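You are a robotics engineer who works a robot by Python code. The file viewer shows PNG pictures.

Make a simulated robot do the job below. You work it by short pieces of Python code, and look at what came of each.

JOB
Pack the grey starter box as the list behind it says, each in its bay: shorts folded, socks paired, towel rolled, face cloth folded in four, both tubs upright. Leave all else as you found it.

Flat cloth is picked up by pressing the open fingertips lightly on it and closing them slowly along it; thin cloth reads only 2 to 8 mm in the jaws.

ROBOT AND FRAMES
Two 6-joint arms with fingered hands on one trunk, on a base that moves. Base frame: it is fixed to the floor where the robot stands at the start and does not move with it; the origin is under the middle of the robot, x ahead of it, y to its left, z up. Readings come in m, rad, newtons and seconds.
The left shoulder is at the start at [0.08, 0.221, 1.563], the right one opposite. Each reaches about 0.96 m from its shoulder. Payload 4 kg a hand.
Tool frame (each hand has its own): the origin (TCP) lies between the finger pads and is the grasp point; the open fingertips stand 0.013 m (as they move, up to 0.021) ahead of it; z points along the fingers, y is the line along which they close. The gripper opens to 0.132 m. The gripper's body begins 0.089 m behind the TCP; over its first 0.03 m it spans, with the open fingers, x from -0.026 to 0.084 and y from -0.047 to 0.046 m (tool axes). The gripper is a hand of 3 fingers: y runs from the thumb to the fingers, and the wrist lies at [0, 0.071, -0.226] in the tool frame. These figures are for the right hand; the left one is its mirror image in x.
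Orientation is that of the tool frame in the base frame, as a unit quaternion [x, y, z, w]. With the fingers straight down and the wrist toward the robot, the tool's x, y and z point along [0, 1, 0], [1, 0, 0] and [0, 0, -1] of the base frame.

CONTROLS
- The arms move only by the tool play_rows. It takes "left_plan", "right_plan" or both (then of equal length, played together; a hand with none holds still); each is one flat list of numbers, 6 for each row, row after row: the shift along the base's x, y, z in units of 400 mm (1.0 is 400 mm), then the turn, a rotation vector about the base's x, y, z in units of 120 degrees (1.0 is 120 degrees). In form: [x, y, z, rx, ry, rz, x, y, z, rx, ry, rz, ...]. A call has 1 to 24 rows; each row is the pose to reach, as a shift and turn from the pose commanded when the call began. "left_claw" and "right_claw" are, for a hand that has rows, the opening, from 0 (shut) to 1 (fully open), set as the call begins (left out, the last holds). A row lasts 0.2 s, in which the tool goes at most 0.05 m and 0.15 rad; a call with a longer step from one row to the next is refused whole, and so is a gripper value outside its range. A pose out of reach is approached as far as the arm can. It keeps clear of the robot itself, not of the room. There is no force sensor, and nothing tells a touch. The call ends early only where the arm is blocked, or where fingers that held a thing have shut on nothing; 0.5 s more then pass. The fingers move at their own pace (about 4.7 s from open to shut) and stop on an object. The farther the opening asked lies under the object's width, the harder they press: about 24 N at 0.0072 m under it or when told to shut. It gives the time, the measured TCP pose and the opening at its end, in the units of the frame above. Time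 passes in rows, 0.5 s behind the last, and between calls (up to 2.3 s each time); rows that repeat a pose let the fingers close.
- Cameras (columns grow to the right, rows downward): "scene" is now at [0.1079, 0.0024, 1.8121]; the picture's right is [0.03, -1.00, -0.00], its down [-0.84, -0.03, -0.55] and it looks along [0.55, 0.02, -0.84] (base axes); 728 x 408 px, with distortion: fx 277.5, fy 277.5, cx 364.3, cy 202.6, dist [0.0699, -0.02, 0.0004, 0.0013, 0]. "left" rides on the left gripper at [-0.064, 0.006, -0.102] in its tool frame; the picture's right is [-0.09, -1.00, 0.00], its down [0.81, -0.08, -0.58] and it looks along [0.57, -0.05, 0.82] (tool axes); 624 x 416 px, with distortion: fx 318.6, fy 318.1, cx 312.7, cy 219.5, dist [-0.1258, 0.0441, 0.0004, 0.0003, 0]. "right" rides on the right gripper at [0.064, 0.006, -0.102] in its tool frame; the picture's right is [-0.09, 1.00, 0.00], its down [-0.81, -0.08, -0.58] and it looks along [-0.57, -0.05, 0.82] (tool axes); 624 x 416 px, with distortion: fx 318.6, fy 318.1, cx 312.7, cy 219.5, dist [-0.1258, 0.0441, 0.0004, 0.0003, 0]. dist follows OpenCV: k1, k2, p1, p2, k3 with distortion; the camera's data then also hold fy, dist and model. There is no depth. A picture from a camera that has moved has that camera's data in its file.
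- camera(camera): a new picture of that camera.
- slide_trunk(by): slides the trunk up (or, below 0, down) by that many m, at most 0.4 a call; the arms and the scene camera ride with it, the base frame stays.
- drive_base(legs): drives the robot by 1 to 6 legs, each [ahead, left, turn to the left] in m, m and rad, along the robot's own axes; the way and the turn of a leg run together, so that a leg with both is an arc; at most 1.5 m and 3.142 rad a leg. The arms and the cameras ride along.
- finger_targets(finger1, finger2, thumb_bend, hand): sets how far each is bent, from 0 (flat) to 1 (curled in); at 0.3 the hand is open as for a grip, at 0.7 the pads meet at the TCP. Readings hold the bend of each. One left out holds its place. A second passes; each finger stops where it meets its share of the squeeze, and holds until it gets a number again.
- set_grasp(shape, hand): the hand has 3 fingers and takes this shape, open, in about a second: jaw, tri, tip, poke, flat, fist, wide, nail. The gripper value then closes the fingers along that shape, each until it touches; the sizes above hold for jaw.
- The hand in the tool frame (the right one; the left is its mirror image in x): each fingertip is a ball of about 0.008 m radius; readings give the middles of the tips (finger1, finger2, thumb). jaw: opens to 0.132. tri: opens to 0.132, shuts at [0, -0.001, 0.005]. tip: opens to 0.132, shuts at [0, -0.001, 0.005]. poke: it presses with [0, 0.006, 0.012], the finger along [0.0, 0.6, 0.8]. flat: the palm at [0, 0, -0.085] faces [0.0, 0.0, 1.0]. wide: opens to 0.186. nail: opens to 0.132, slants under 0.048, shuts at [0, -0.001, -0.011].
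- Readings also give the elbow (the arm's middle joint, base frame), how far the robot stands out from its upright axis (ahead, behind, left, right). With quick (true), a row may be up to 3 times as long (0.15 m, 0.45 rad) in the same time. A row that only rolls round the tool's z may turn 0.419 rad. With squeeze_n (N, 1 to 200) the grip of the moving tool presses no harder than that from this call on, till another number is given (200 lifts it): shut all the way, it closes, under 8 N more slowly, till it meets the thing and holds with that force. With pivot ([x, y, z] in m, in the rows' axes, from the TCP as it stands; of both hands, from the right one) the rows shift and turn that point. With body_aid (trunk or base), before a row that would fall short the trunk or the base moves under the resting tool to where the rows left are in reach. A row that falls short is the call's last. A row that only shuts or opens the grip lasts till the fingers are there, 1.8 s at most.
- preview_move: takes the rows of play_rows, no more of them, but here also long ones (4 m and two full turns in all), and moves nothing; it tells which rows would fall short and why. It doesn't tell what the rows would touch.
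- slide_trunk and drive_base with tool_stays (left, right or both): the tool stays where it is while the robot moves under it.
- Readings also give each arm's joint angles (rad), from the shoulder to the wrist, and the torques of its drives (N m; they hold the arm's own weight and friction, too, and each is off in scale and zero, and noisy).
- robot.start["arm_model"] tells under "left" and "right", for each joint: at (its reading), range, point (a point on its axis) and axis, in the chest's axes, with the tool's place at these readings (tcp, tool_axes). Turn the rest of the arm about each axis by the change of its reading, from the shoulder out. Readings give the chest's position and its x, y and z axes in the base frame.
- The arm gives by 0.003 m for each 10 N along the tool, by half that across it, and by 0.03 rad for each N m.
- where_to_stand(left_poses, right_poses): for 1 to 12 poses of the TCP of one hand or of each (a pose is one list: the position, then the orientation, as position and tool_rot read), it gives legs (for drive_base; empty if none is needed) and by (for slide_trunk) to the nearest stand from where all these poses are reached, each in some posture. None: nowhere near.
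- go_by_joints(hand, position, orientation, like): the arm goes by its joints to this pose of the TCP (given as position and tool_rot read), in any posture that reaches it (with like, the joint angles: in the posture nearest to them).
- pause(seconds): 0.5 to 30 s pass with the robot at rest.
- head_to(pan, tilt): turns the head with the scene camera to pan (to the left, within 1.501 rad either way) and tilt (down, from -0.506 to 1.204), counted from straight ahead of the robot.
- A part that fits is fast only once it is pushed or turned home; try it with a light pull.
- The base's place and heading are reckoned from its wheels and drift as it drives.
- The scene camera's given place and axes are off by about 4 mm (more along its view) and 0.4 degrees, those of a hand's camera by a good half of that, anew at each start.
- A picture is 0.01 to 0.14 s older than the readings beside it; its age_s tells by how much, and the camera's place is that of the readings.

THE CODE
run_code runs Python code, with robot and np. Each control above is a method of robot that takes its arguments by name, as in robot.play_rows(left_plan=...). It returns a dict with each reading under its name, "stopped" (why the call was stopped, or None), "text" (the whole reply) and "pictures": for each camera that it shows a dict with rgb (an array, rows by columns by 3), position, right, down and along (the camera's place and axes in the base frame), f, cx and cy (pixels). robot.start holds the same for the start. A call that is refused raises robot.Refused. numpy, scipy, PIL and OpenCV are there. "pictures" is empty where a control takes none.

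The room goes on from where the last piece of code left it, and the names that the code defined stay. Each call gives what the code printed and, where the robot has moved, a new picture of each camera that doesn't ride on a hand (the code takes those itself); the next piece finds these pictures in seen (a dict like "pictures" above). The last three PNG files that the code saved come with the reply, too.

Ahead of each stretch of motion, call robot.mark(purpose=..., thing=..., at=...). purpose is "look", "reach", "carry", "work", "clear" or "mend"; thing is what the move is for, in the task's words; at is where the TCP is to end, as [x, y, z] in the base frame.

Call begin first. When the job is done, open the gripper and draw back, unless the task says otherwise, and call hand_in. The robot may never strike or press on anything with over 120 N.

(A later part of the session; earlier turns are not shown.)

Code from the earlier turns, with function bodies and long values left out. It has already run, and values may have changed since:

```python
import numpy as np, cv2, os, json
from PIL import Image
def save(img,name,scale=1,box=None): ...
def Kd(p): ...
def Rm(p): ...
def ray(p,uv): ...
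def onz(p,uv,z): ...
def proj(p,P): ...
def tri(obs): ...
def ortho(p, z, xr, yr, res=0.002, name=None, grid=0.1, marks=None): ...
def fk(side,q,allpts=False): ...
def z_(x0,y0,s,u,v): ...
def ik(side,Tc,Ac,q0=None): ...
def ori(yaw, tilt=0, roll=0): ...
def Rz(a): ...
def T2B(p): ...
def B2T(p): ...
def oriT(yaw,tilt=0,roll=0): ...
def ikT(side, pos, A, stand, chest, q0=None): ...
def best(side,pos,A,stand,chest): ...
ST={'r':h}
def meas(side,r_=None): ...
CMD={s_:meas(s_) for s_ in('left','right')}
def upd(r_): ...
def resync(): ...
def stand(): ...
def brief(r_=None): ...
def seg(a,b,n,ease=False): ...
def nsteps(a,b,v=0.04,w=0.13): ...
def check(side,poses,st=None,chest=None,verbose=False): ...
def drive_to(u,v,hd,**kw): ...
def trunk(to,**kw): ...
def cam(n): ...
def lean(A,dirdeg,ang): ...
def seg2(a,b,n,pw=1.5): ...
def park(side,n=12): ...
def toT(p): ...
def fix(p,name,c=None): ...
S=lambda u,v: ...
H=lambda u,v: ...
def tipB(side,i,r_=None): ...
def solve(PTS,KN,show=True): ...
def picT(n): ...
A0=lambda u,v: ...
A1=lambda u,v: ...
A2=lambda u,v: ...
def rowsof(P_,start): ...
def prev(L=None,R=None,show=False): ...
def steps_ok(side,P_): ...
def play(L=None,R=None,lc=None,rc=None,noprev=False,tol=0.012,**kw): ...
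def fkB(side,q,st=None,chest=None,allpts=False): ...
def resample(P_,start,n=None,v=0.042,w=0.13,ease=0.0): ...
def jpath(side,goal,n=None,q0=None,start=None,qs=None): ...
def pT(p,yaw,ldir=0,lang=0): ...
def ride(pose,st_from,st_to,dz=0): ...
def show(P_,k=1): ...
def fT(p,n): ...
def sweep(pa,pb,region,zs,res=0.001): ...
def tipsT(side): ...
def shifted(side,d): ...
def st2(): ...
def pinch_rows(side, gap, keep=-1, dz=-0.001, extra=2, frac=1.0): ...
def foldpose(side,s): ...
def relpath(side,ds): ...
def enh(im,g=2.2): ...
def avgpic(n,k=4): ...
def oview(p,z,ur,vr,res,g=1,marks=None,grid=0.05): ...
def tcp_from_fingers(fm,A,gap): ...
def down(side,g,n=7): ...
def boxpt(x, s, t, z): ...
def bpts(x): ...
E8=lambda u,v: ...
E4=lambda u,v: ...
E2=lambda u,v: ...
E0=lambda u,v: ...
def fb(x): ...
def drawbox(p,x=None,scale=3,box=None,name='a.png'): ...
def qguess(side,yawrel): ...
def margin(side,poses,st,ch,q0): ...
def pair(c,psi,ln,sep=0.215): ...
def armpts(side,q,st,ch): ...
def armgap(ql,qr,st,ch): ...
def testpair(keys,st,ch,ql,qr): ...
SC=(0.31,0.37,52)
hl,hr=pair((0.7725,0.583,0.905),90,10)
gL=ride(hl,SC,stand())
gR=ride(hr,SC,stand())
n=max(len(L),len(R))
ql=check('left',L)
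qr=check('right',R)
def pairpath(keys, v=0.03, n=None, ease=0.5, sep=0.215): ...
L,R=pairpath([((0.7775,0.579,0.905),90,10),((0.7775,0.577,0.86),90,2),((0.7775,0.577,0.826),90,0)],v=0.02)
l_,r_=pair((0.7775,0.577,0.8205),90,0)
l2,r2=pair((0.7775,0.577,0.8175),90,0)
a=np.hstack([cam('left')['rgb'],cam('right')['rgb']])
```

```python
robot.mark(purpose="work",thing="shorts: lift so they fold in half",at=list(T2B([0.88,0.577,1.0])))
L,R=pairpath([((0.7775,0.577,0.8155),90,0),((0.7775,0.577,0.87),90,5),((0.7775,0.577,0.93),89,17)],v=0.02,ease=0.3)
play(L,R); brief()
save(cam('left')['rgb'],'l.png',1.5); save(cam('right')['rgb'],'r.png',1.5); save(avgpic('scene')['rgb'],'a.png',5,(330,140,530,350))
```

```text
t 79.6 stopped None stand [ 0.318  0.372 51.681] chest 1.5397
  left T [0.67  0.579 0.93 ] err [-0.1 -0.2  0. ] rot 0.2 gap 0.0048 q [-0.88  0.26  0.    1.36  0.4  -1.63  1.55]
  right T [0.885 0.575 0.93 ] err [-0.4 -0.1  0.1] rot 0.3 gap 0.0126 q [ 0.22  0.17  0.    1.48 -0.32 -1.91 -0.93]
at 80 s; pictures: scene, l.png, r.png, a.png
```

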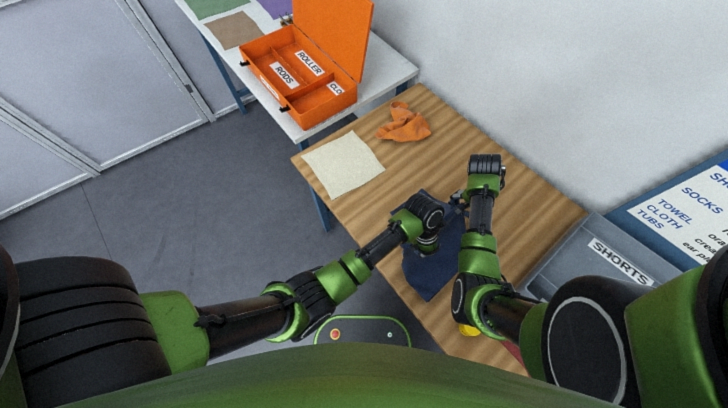

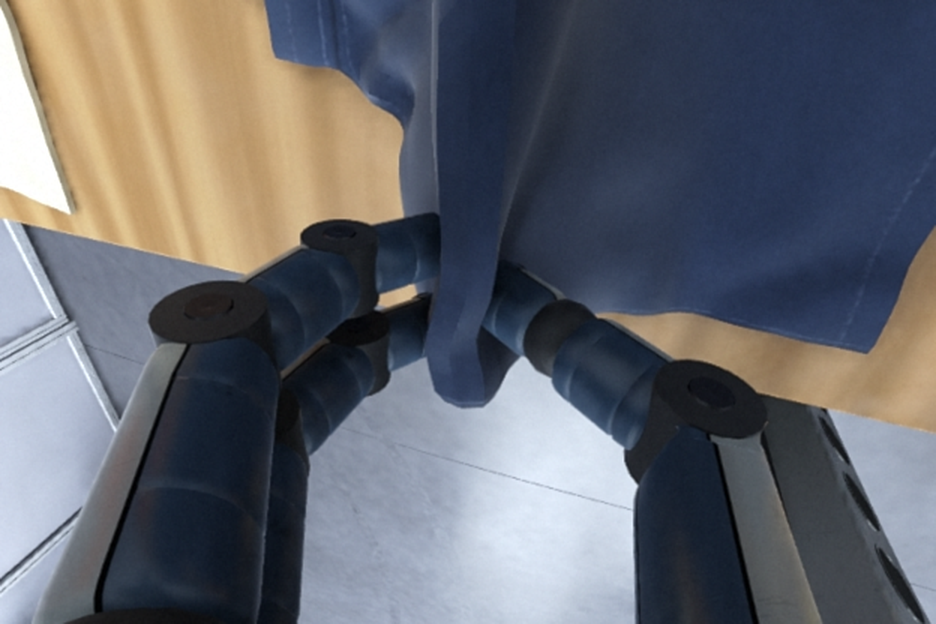

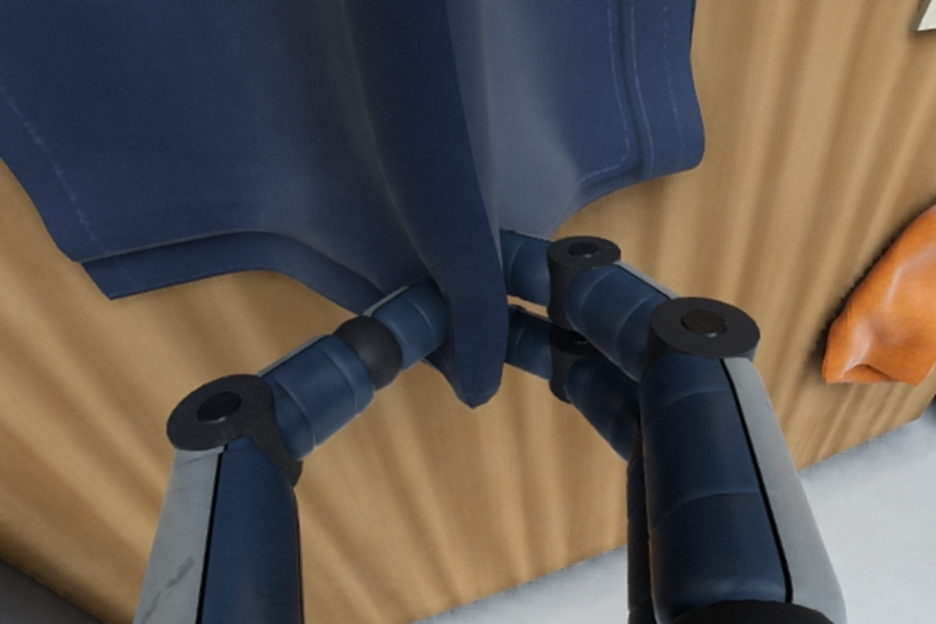

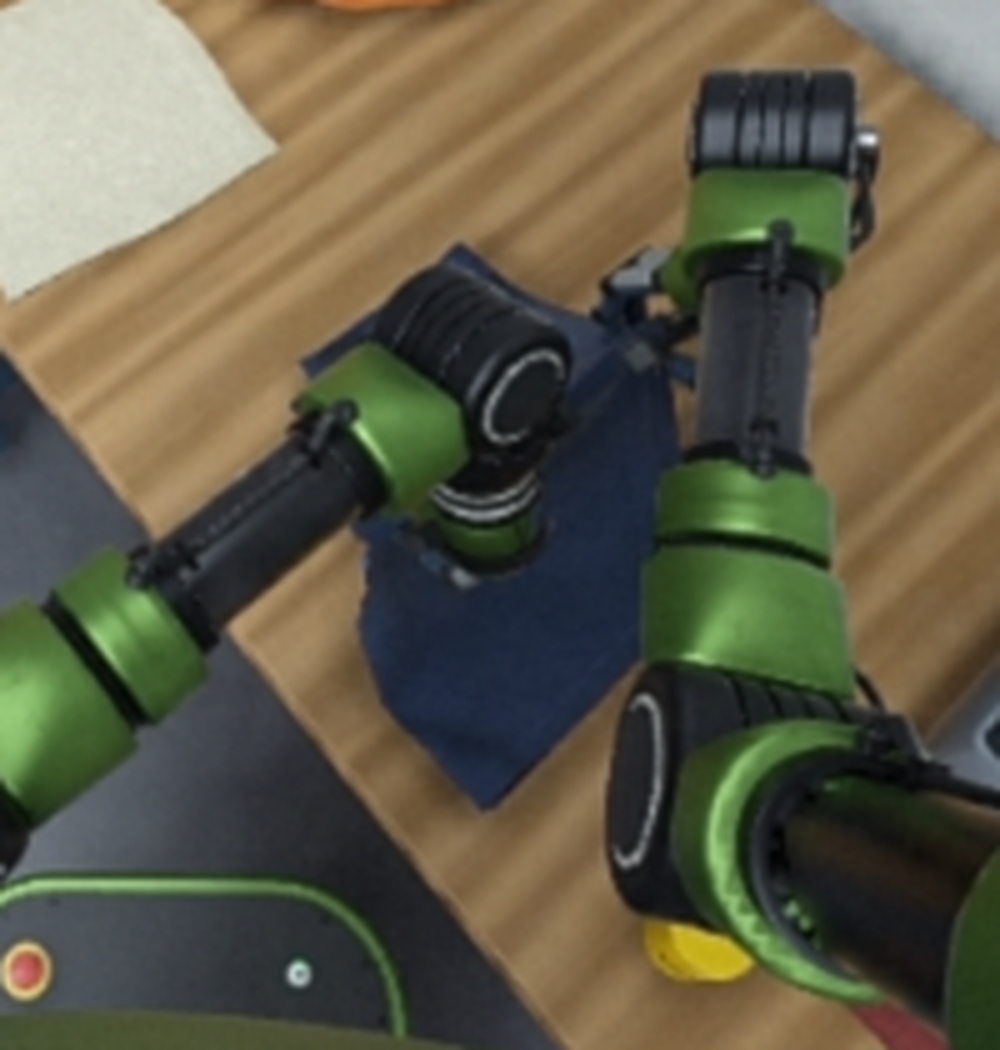

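```python
trunk(1.583); resync(); z0=CMD['left'][0][2]; print(z0)
keys=[((0.7775,0.577,z0),89,17),((0.7775,0.577,1.03),86,30),((0.772,0.595,1.09),77,42),((0.76,0.66,1.14),64,51),((0.745,0.76,1.175),52,56)]
L,R=pairpath(keys,v=0.028,ease=0.4)
ql=check('left',L);qr=check('right',R); print([round(armgap(a,b,stand(),1.583),3) for a,b in zip(ql,qr)])
play(L,R); brief()
save(cam('left')['rgb'],'l.png',1.5); save(cam('right')['rgb'],'r.png',1.5); save(avgpic('scene')['rgb'],'a.png',5,(280,100,480,310))
```

```text
0.9727
left worst 0.0 jump 0.12 min [-1.02  0.11  0.    1.42 -0.19 -1.95  0.5 ] max [-0.55  0.25  0.    1.99  0.35 -1.67  1.63]
right worst 0.0 jump 0.11 min [-0.05 -0.09  0.    1.58 -0.28 -1.95 -0.98] max [ 0.39  0.13  0.    2.19  0.09 -1.87  0.04]
[np.float64(0.024), np.float64(0.021), np.float64(0.02), np.float64(0.021), np.float64(0.025), np.float64(0.033), np.float64(0.042), np.float64(0.043), np.float64(0.043), np.float64(0.043), np.float64(0.043), np.float64(0.043), np.float64(0.043), np.float64(0.043), np.float64(0.043), np.float64(0.043), np.float64(0.043)]
t 85.2 stopped None stand [ 0.318  0.372 51.566] chest 1.5826
  left T [0.66  0.827 1.176] err [-0.6  0.4  0.7] rot 0.2 gap 0.0048 q [-0.55  0.13  0.    1.98 -0.15 -1.87  0.49]
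  right T [0.829 0.694 1.176] err [-0.9  0.6  1. ] rot 0.3 gap 0.0124 q [-0.05 -0.    0.    2.15 -0.01 -1.87  0.04]
at 87 s; pictures: scene, l.png, r.png, a.png
```

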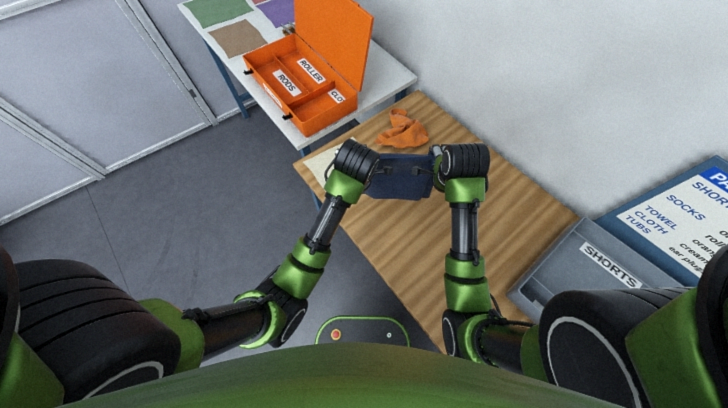

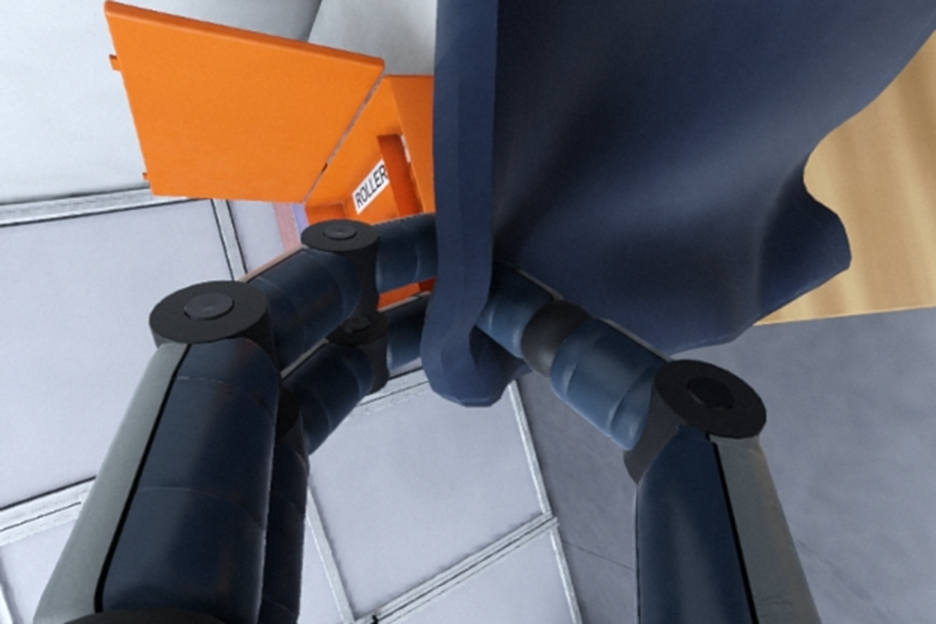

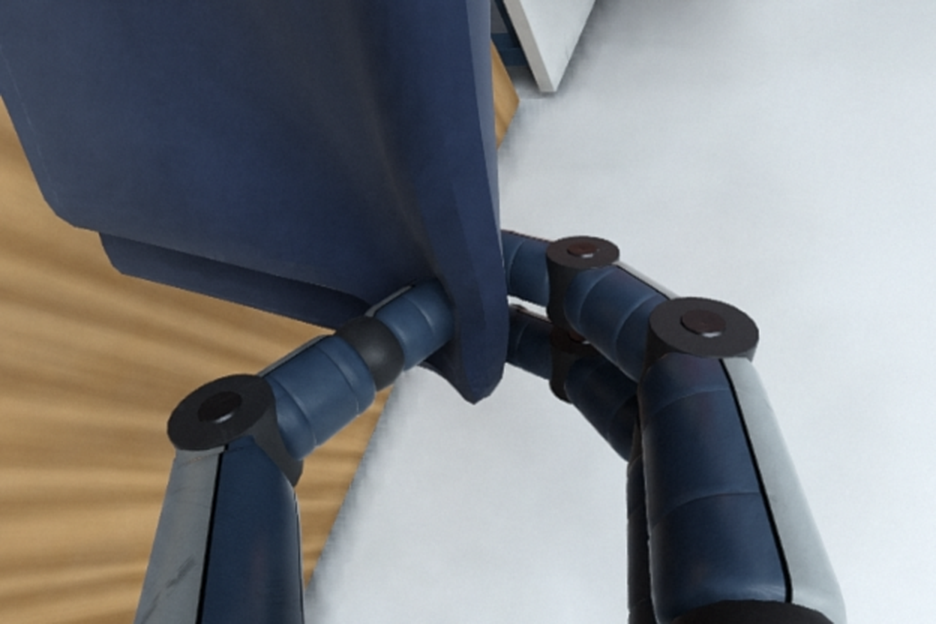

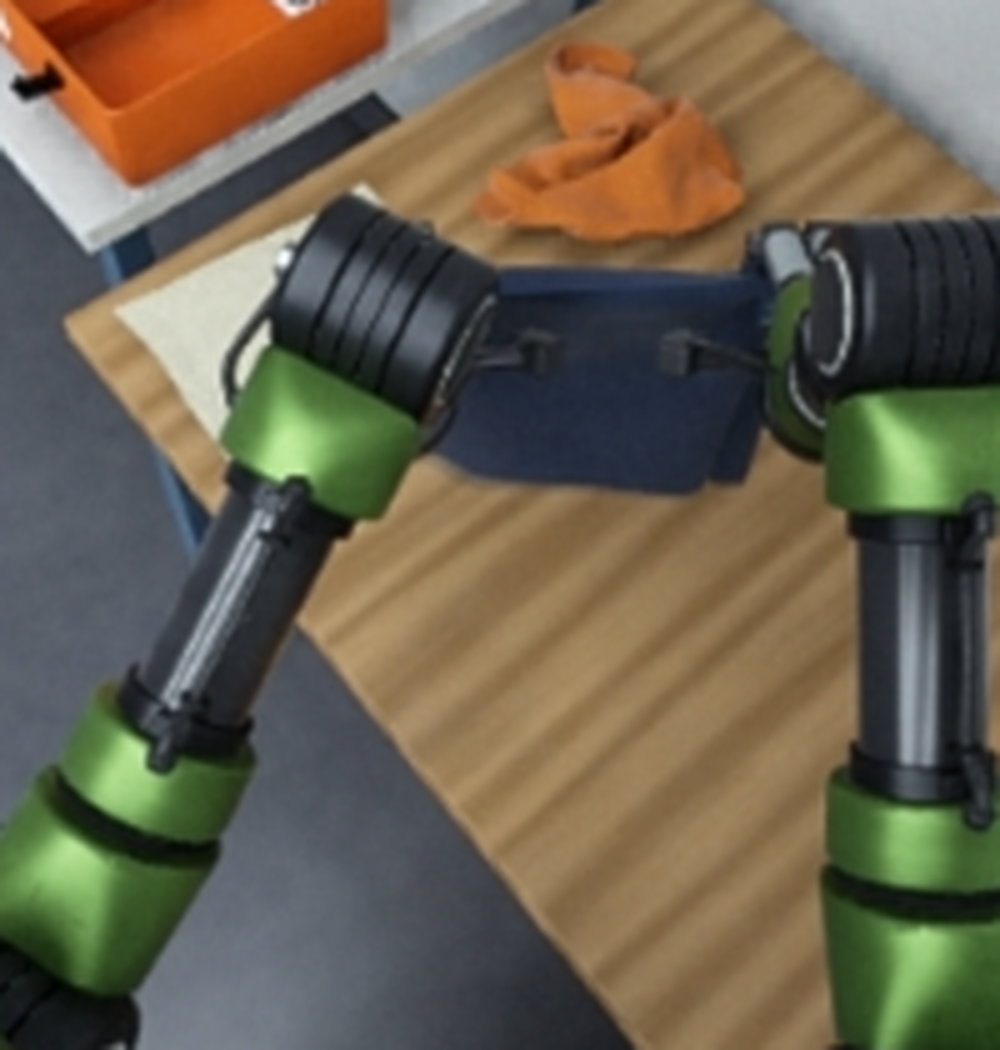

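```python
robot.mark(purpose="carry",thing="shorts to the SHORTS bay",at=list(T2B([1.04,-0.01,0.86])))
drive_to(0.47,0.155,3.7); brief(); resync()
L8=picT('left');R8=picT('right');S9=fT(avgpic('scene'),'scene')
save(L8['rgb'],'l.png',1.5); save(R8['rgb'],'r.png',1.5); drawbox(S9,scale=4,box=(240,90,590,300))
```

```text
t 89.5 stopped None stand [0.469 0.148 4.584] chest 1.5826
  left T [1.036 0.209 1.175] err [1.2 2.5 0.2] rot 0.4 gap 0.0046 q [-0.55  0.14  0.    1.98 -0.15 -1.87  0.5 ]
  right T [ 1.055 -0.004  1.176] err [1.2 3.4 0.7] rot 0.4 gap 0.0122 q [-0.05 -0.    0.    2.15 -0.02 -1.87  0.03]
at 90 s; pictures: scene, l.png, r.png, a.png
```

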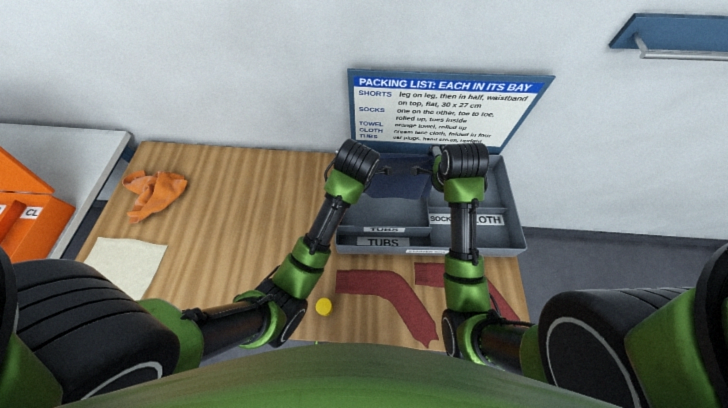

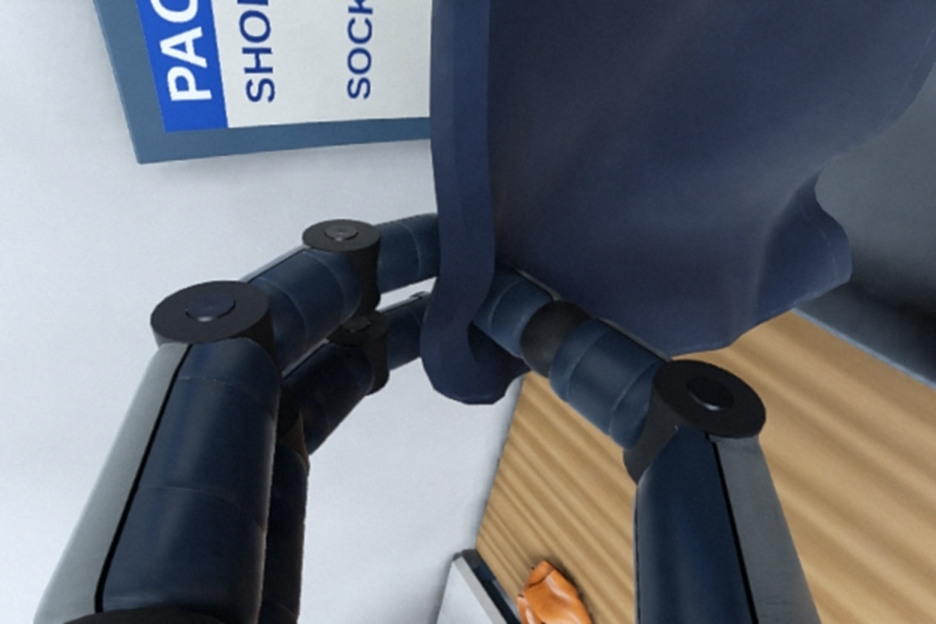

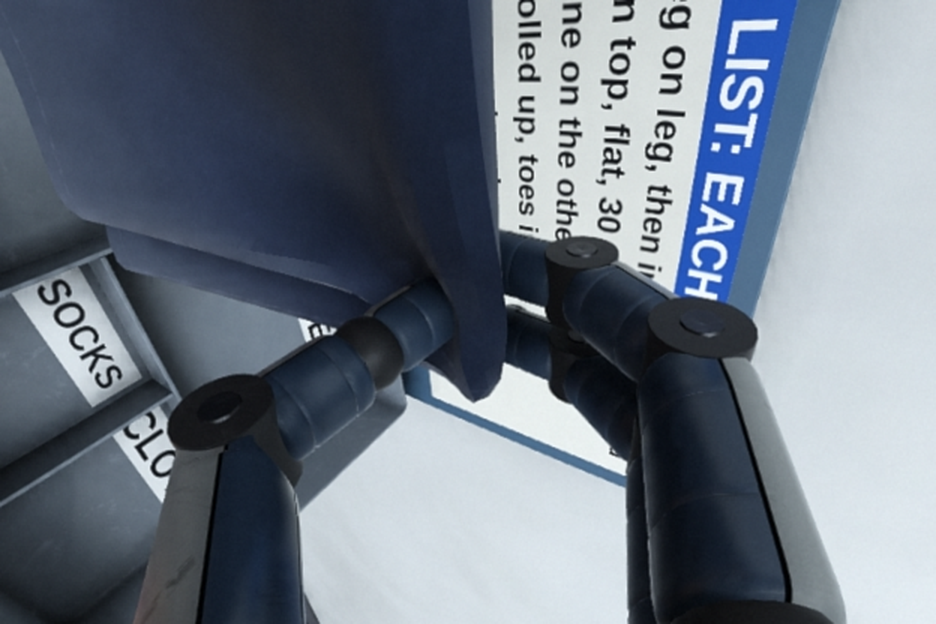

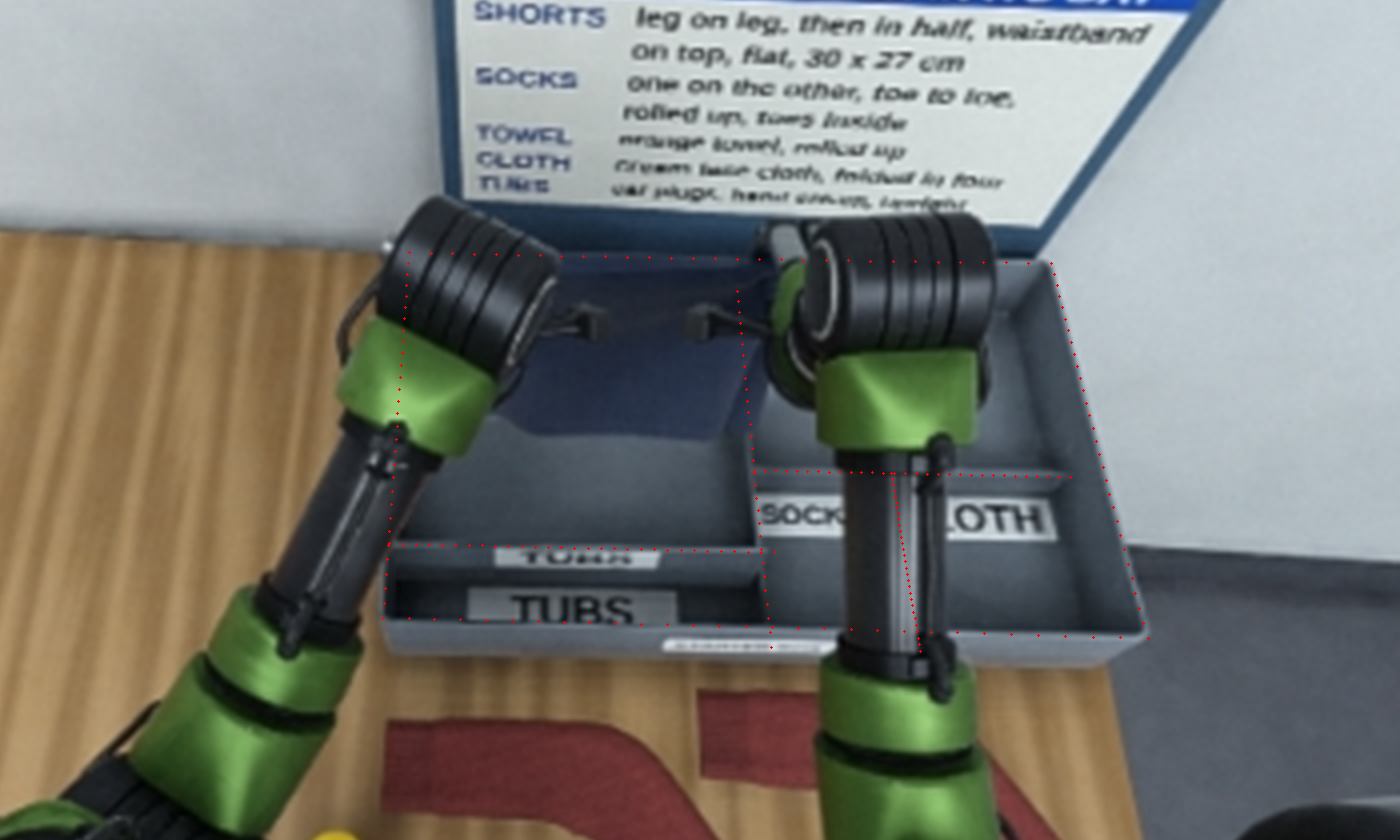

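```python
print(tri([(S9,z_(240,90,4,712,440)),(R8,z_(0,0,1.5,62,214))]))
print(tri([(S9,z_(240,90,4,755,430)),(R8,z_(0,0,1.5,122,272))]))
print(tri([(S9,z_(240,90,4,497,416)),(L8,z_(0,0,1.5,815,185))]))
def bayv(u): return 0.099+(u-1.1)*0.0645
keys=[((1.0455,0.1025,1.1755),4.8,56),((1.14,bayv(1.14),1.15),3.7,52),((1.215,bayv(1.215),1.09),3.7,47),((1.21,bayv(1.21),1.045),3.7,44),((1.165,bayv(1.165),0.99),3.7,38),((1.10,bayv(1.10),0.925),3.7,26),((1.04,bayv(1.04),0.862),3.7,10)]
testpair(keys,stand(),1.583,np.array(ST['r']['left_joint angles']),np.array(ST['r']['right_joint angles']));
testpair(keys,stand(),1.53,np.array(ST['r']['left_joint angles']),np.array(ST['r']['right_joint angles']));
```

```text
(array([1.023, 0.004, 0.977]), [array([ 0.3, -0. ]), array([-0.7, -1.3])])
(array([ 1.037, -0.032,  0.974]), [array([-0.1,  0. ]), array([0.5, 0.5])])
(array([1.042, 0.195, 0.961]), [array([-0.9, -0.8]), array([ 6.2, -3.1])])
((1.0455, 0.1025, 1.1755), 4.8, 56) [-0.55  0.12  0.    1.99 -0.15 -1.88  0.49] 0.0 [-0.06 -0.02  0.    2.16 -0.02 -1.87  0.05] 0.0 gap 0.043
((1.14, 0.10157999999999999, 1.15), 3.7, 52) [-0.44  0.35  0.    1.62 -0.09 -1.79  0.4 ] 0.0 [-0.04  0.23  0.    1.81 -0.01 -1.83  0.05] 0.0 gap 0.043
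((1.215, 0.1064175, 1.09), 3.7, 47) [-0.37  0.58  0.    1.12 -0.04 -1.59  0.36] 0.0 [-0.03  0.44  0.    1.34 -0.01 -1.66  0.04] 0.0 gap 0.043
((1.21, 0.106095, 1.045), 3.7, 44) [-0.37  0.6   0.    0.96 -0.02 -1.5   0.36] 0.0 [-0.03  0.45  0.    1.21 -0.   -1.6   0.04] 0.0 gap 0.043
((1.165, 0.1031925, 0.99), 3.7, 38) [-0.39  0.55  0.    0.92  0.01 -1.51  0.37] 0.0 [-0.03  0.39  0.    1.17  0.   -1.6   0.04] 0.0 gap 0.043
((1.1, 0.099, 0.925), 3.7, 26) [-0.4   0.55  0.    0.77  0.09 -1.54  0.37] 0.0 [-0.03  0.37  0.    1.06  0.01 -1.67  0.04] 0.0 gap 0.043
((1.04, 0.09513, 0.862), 3.7, 10) [-0.39  0.74  0.    0.21  0.19 -1.41  0.3 ] 0.012 [-0.03  0.5   0.    0.65  0.02 -1.67  0.04] 0.0 gap 0.047
((1.0455, 0.1025, 1.1755), 4.8, 56) [-0.55  0.18  0.    2.08 -0.16 -2.    0.46] 0.005 [-0.06  0.04  0.    2.25 -0.02 -2.    0.05] 0.005 gap 0.044
((1.14, 0.10157999999999999, 1.15), 3.7, 52) [-0.44  0.41  0.    1.71 -0.09 -1.92  0.39] 0.0 [-0.04  0.29  0.    1.89 -0.01 -1.97  0.05] 0.0 gap 0.043
((1.215, 0.1064175, 1.09), 3.7, 47) [-0.37  0.59  0.    1.25 -0.04 -1.73  0.35] 0.0 [-0.03  0.47  0.    1.46 -0.01 -1.81  0.04] 0.0 gap 0.043
((1.21, 0.106095, 1.045), 3.7, 44) [-0.37  0.6   0.    1.13 -0.02 -1.66  0.35] 0.0 [-0.03  0.46  0.    1.35 -0.   -1.74  0.04] 0.0 gap 0.043
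((1.165, 0.1031925, 0.99), 3.7, 38) [-0.39  0.53  0.    1.12  0.01 -1.68  0.37] 0.0 [-0.03  0.39  0.    1.34  0.   -1.76  0.04] 0.0 gap 0.043
((1.1, 0.099, 0.925), 3.7, 26) [-0.4   0.49  0.    1.02  0.09 -1.74  0.39] 0.0 [-0.03  0.34  0.    1.26  0.01 -1.84  0.05] 0.0 gap 0.043
((1.04, 0.09513, 0.862), 3.7, 10) [-0.39  0.59  0.    0.65  0.19 -1.74  0.36] 0.0 [-0.03  0.4   0.    0.98  0.02 -1.91  0.05] 0.0 gap 0.043
at 90 s; pictures: none, as the robot has not moved
```

```python
trunk(1.53); resync(); c0=(B2T(CMD['left'][0])+B2T(CMD['right'][0]))/2; print(c0)
keys=[(tuple(c0),4.8,56),((1.15,bayv(1.15),1.10),3.7,51),((1.232,bayv(1.23),1.065),3.7,47),((1.245,bayv(1.245),1.035),3.7,45),((1.235,bayv(1.235),1.012),3.7,43),((1.205,bayv(1.205),0.995),3.7,40),((1.165,bayv(1.165),0.962),3.7,35)]
L,R=pairpath(keys,v=0.018,ease=0.2)
check('left',L);check('right',R)
play(L,R); brief()
L8=picT('left');R8=picT('right');S9=fT(avgpic('scene'),'scene')
save(L8['rgb'],'l.png',1.5); save(R8['rgb'],'r.png',1.5); drawbox(S9,scale=5,box=(280,110,540,280))
```

```text
[1.046 0.101 1.123]
left worst 0.0 jump 0.11 min [-0.53  0.16  0.    0.85 -0.14 -1.88  0.34] max [-0.35  0.71  0.    1.95  0.03 -1.51  0.47]
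right worst 0.0 jump 0.09 min [-0.05  0.02  0.    1.12 -0.02 -1.88  0.04] max [-0.02  0.56  0.    2.12  0.   -1.62  0.05]
t 97.8 stopped None stand [0.469 0.148 4.584] chest 1.5296
  left T [1.158 0.21  0.962] err [ 0.3 -0.4 -0.3] rot 0.2 gap 0.0046 q [-0.38  0.58  0.    0.96  0.03 -1.61  0.36]
  right T [ 1.171 -0.004  0.961] err [-0.5 -0.2 -1.2] rot 0.4 gap 0.0122 q [-0.02  0.43  0.    1.2   0.   -1.71  0.03]
at 98 s; pictures: scene, l.png, r.png, a.png
```

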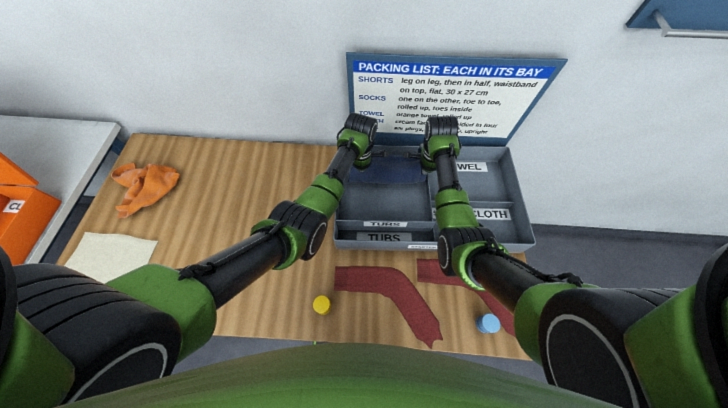

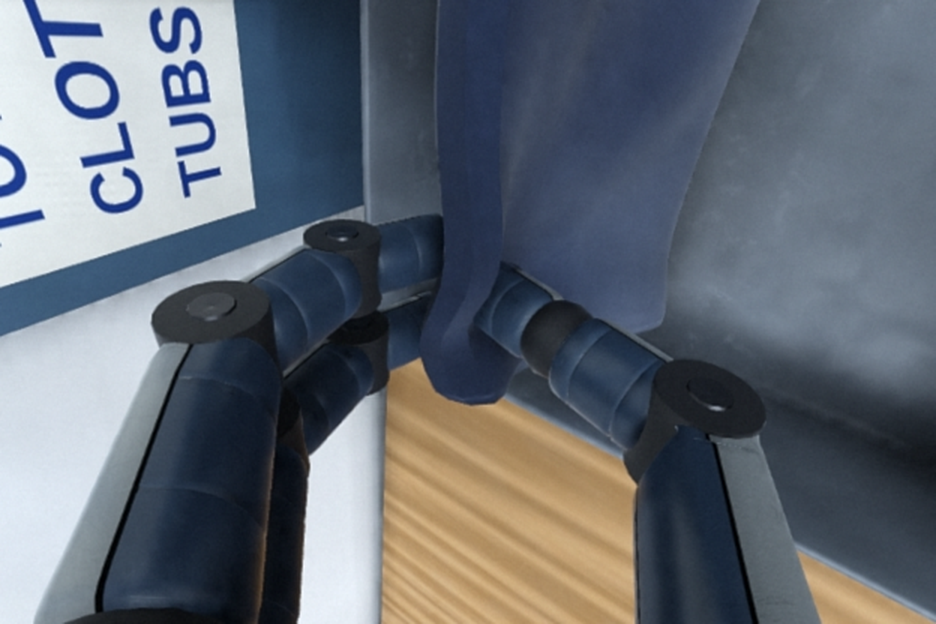

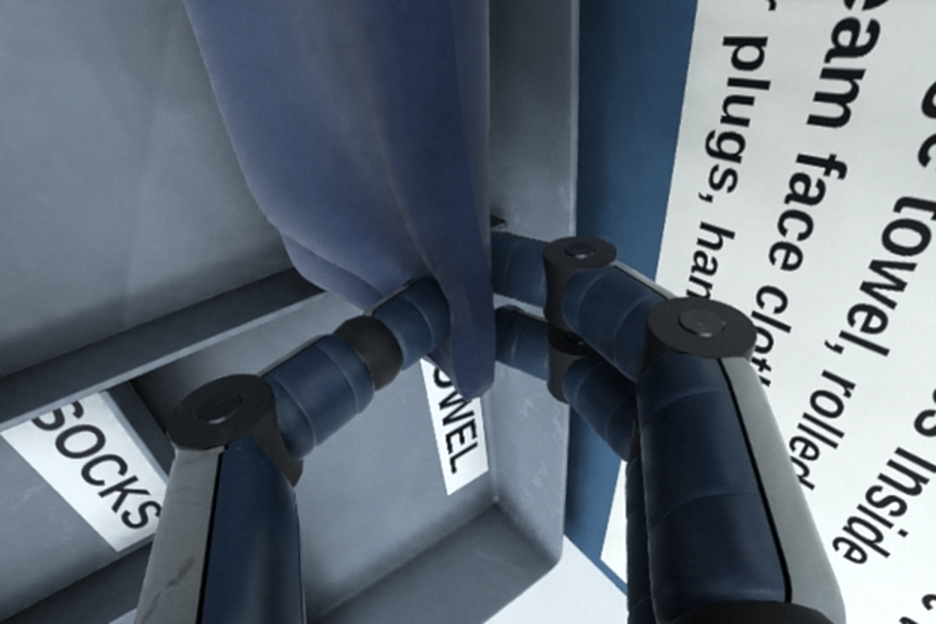

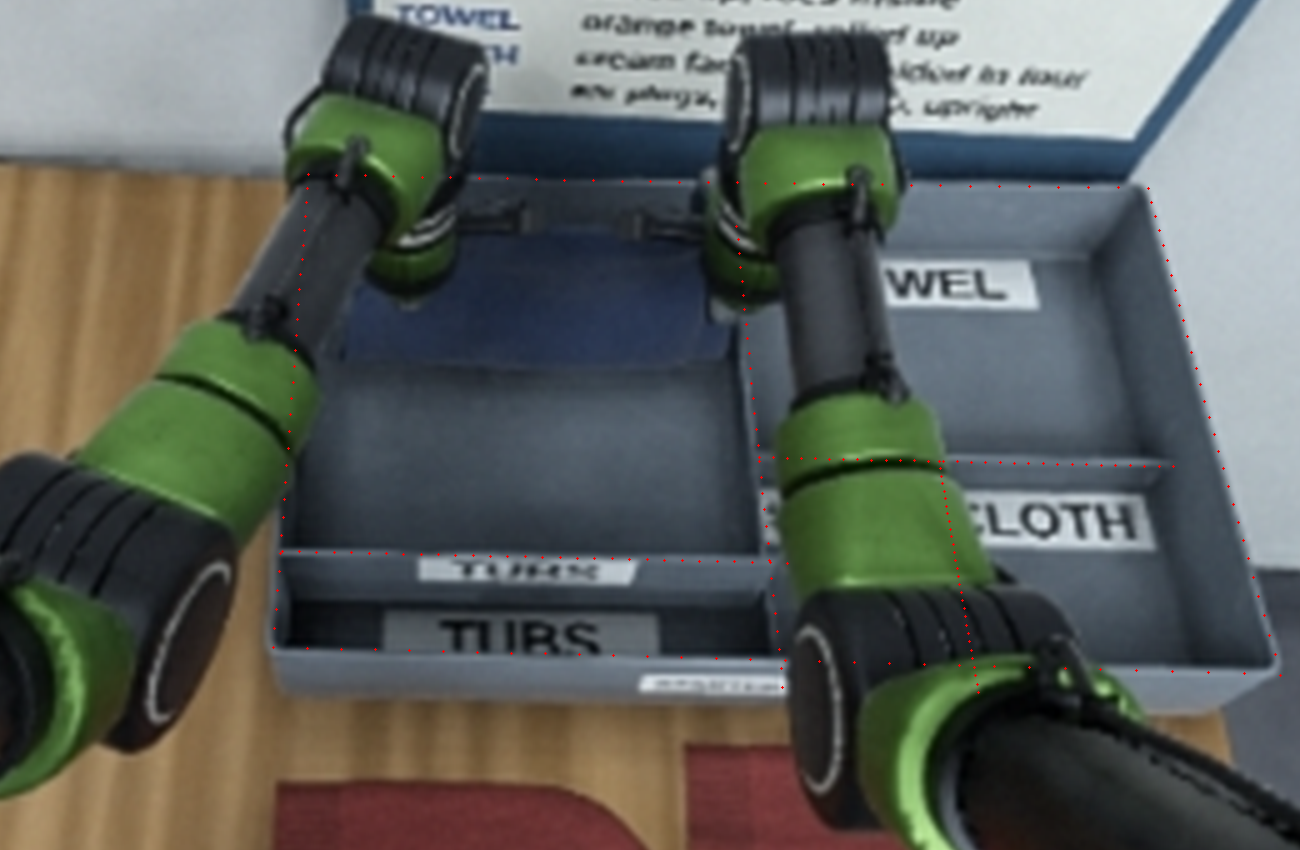

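```python
keys=[((1.165,bayv(1.165),0.962),3.7,35),((1.11,bayv(1.11),0.908),3.7,25),((1.052,bayv(1.052),0.855),3.7,14)]
L,R=pairpath(keys,v=0.02,ease=0.4)
check('left',L);check('right',R)
play(L,R); brief()
L8=picT('left');R8=picT('right');S9=fT(avgpic('scene'),'scene')
save(L8['rgb'],'l.png',1.5); save(R8['rgb'],'r.png',1.5); drawbox(S9,scale=5,box=(280,110,540,280))
```

```text
left worst 0.0 jump 0.05 min [-0.4   0.55  0.    0.66  0.04 -1.68  0.36] max [-0.38  0.58  0.    0.96  0.17 -1.63  0.37]
right worst 0.0 jump 0.03 min [-0.03  0.38  0.    0.98  0.   -1.83  0.04] max [-0.03  0.42  0.    1.2   0.02 -1.73  0.05]
t 100.6 stopped None stand [0.469 0.148 4.584] chest 1.5296
  left T [1.046 0.203 0.855] err [ 0.8 -0.1  0.2] rot 0.4 gap 0.0046 q [-0.39  0.6   0.    0.64  0.17 -1.65  0.36]
  right T [ 1.058 -0.011  0.854] err [-0.6 -0.2 -0.8] rot 0.3 gap 0.0124 q [-0.02  0.4   0.    0.97  0.02 -1.82  0.04]
at 101 s; pictures: scene, l.png, r.png, a.png
```

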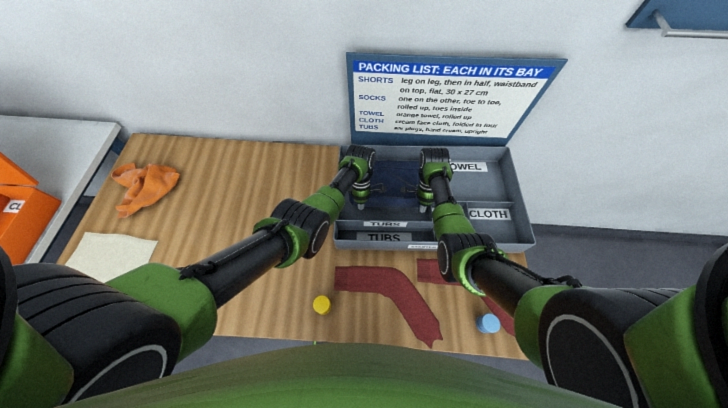

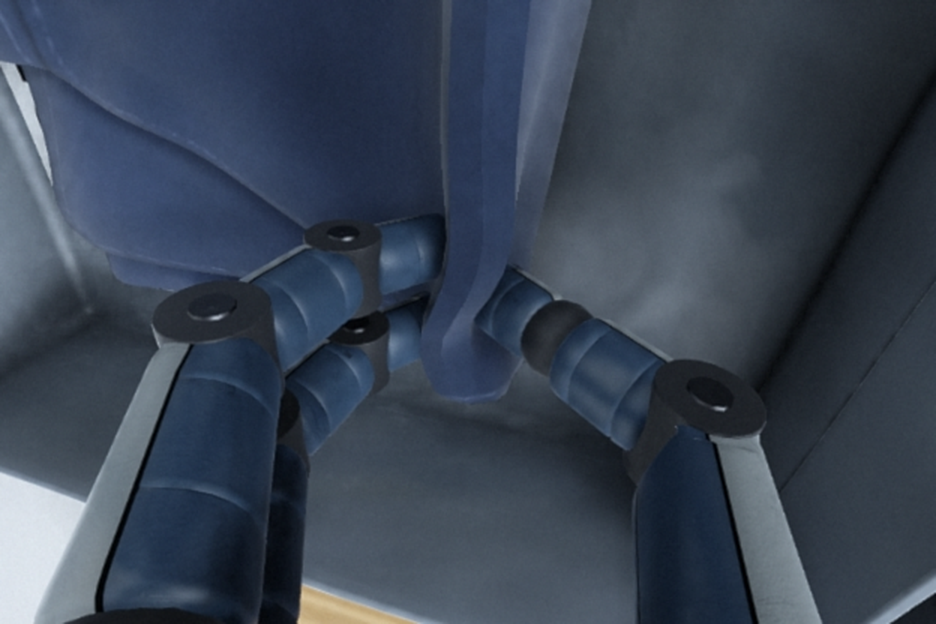

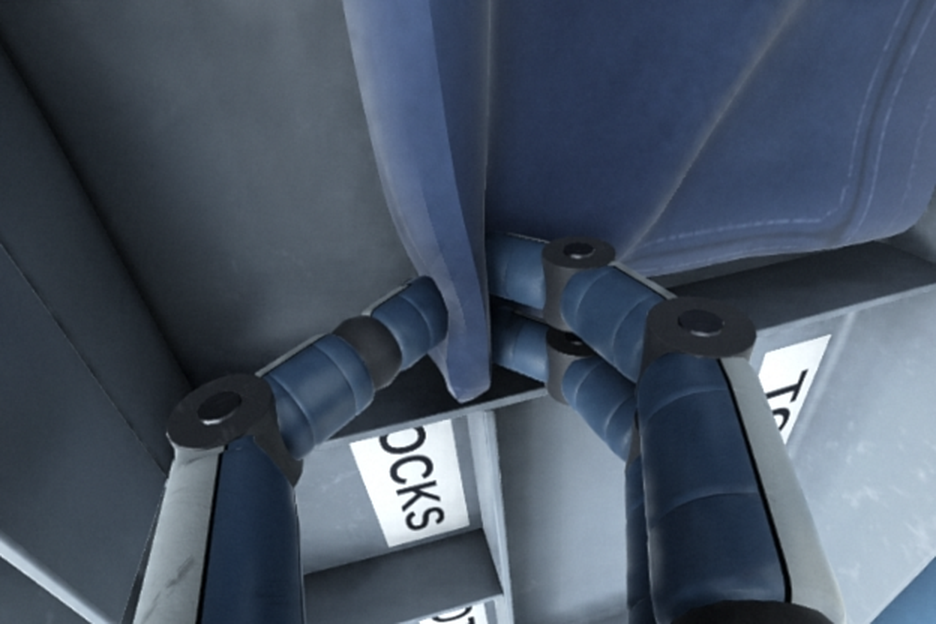

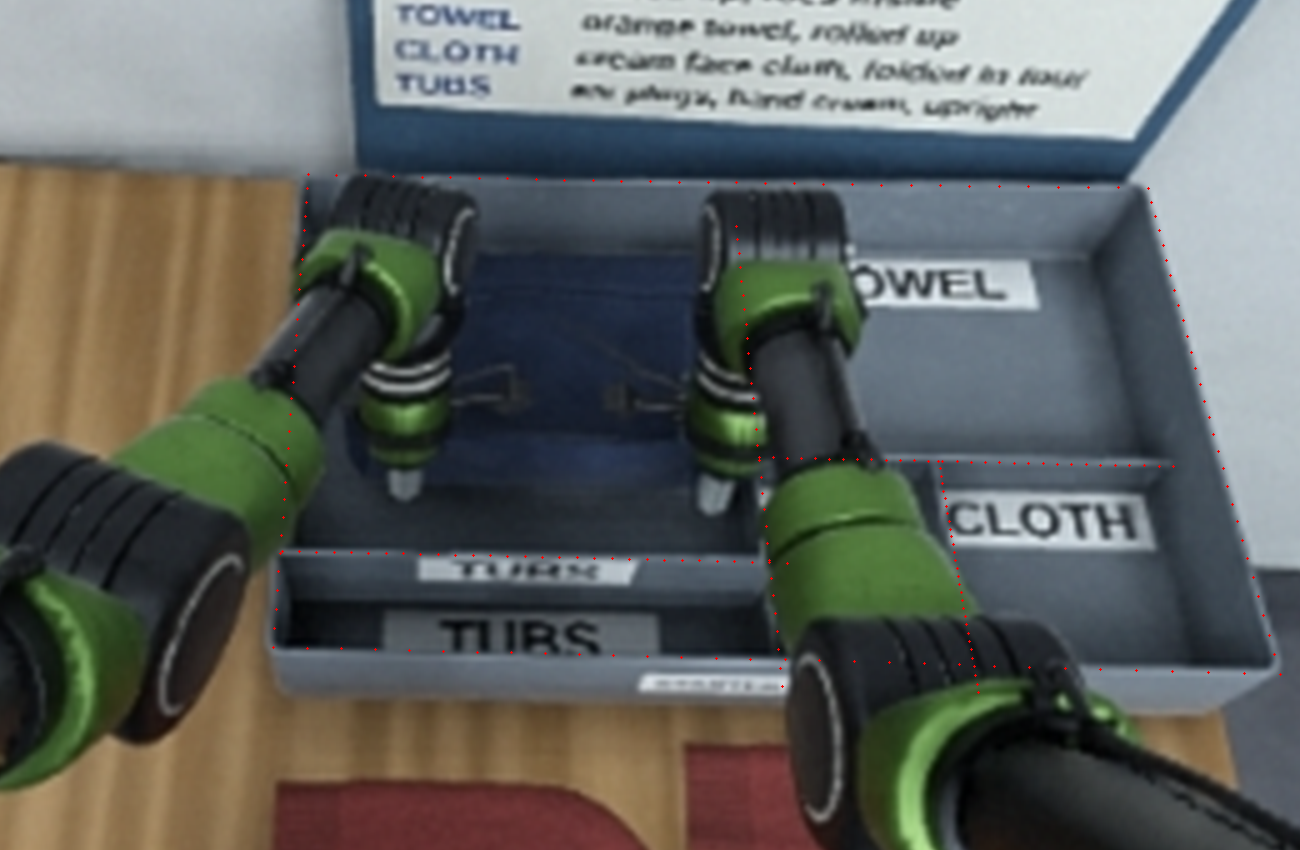

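```python
keys=[((1.052,bayv(1.052),0.855),3.7,14),((1.032,bayv(1.032)+0.005,0.838),3.7,16)]
L,R=pairpath(keys,v=0.012,ease=0.4); play(L,R)
robot.mark(purpose="clear",thing="shorts",at=list(T2B([1.0,-0.01,0.95])))
c=np.array([1.032,bayv(1.032)+0.005,0.838])
keys=[(tuple(c),3.7,16),(tuple(c+[0.002,0,0.004]),3.7,16)]
L,R=pairpath(keys,n=4)
L2_,R2_=pairpath([keys[-1],(tuple(c+[0.003,0,0.04]),3.7,18),(tuple(c+[0.003,0,0.085]),3.7,25),(tuple(c+[-0.03,0,0.125]),3.7,36)],v=0.025,ease=0.3)
check('left',L+L2_);check('right',R+R2_)
play(L+L2_,R+R2_,lc=0.045/0.132,rc=0.045/0.132); brief()
L8=picT('left');R8=picT('right');S9=fT(avgpic('scene'),'scene')
save(L8['rgb'],'l.png',1.5); save(R8['rgb'],'r.png',1.5); save(enh(S9['rgb'],1.6),'a.png',6,(300,130,500,270))
```

```text
left worst 0.0 jump 0.14 min [-0.5   0.11  0.    0.78  0.04 -1.85  0.37] max [-0.41  0.48  0.    1.65  0.16 -1.65  0.5 ]
right worst 0.0 jump 0.13 min [-0.07 -0.04  0.    1.05  0.01 -1.92  0.06] max [-0.04  0.31  0.    1.82  0.02 -1.78  0.08]
t 106.2 stopped None stand [0.469 0.148 4.584] chest 1.5296
  left T [0.993 0.208 0.963] err [-1.9  0.9  0.4] rot 0.2 gap 0.0458 q [-0.5   0.12  0.    1.64  0.03 -1.82  0.49]
  right T [ 1.007 -0.008  0.963] err [-1.8  0.  -0.5] rot 0.0 gap 0.0449 q [-0.06 -0.03  0.    1.81  0.   -1.85  0.08]
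at 106 s; pictures: scene, l.png, r.png, a.png
```

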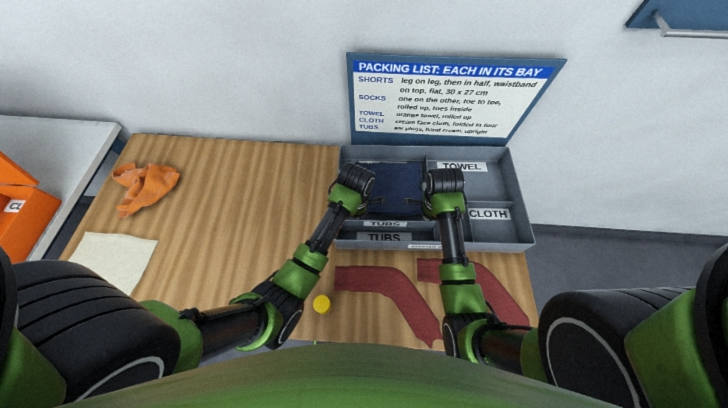

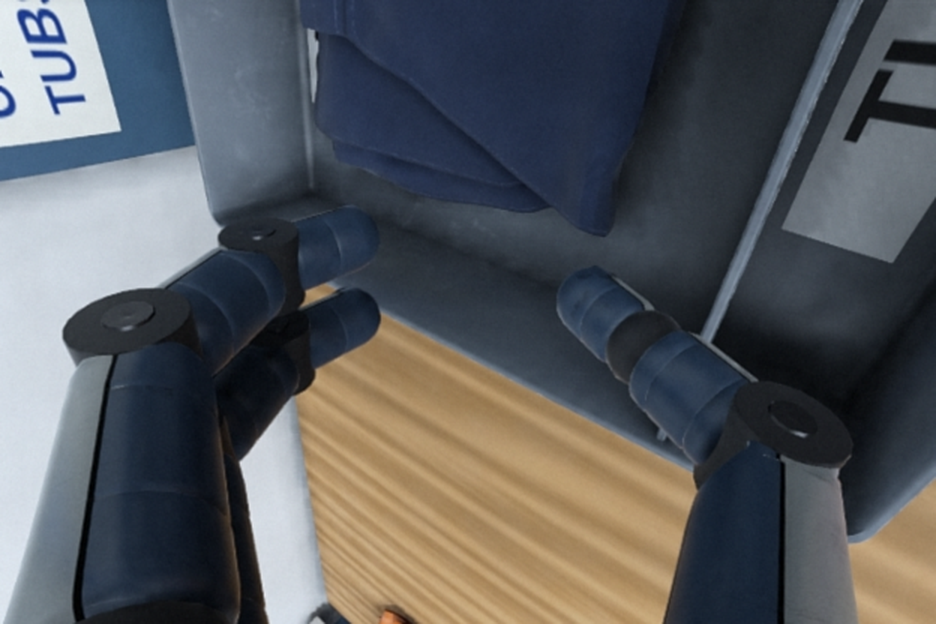

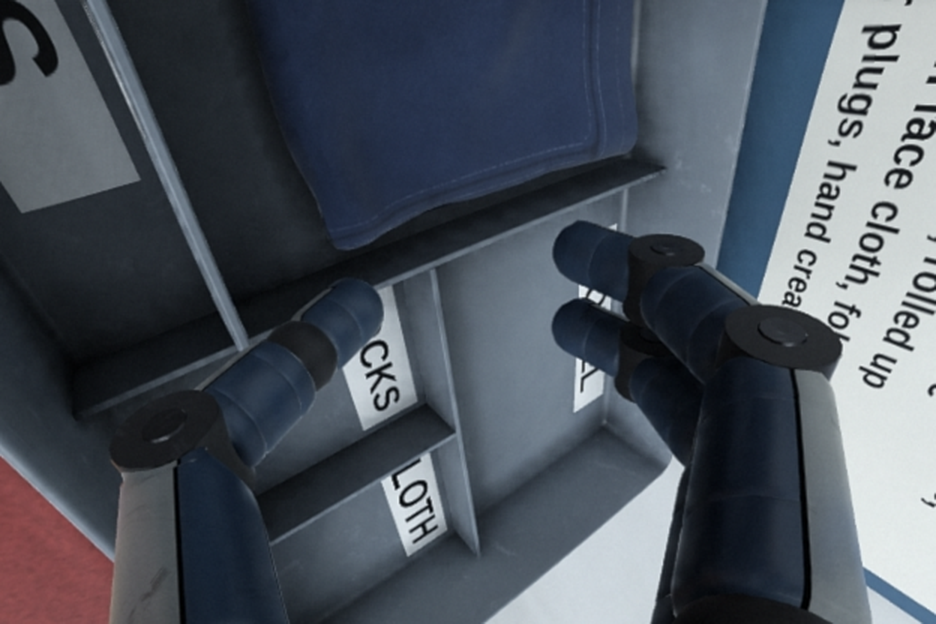

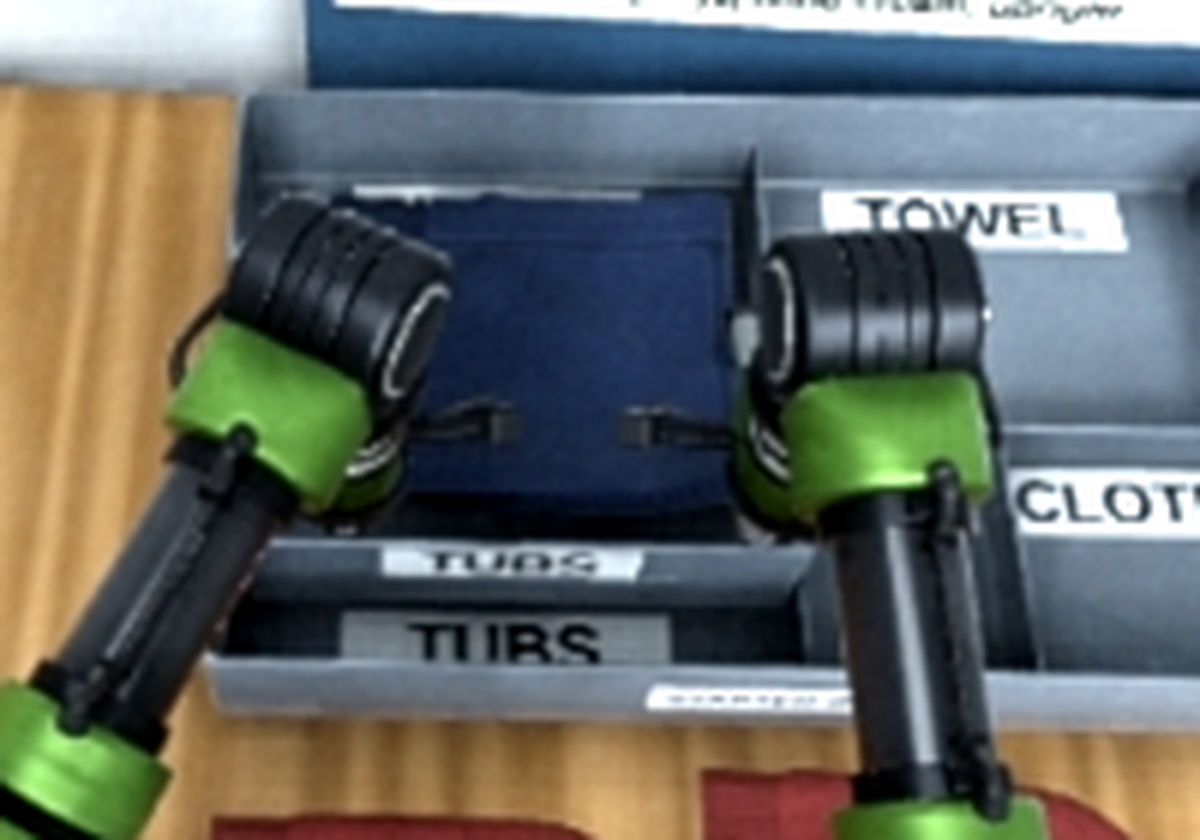

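```python
ims=[oview(p,0.82,(0.92,1.32),(-0.1,0.34),0.001,1.6) for p in (L8,S9,R8)]
Image.fromarray(np.hstack([i[:399,:439] for i in ims])).resize((1580,479)).save('a.png')
```

```text
at 106 s; pictures: a.png
```

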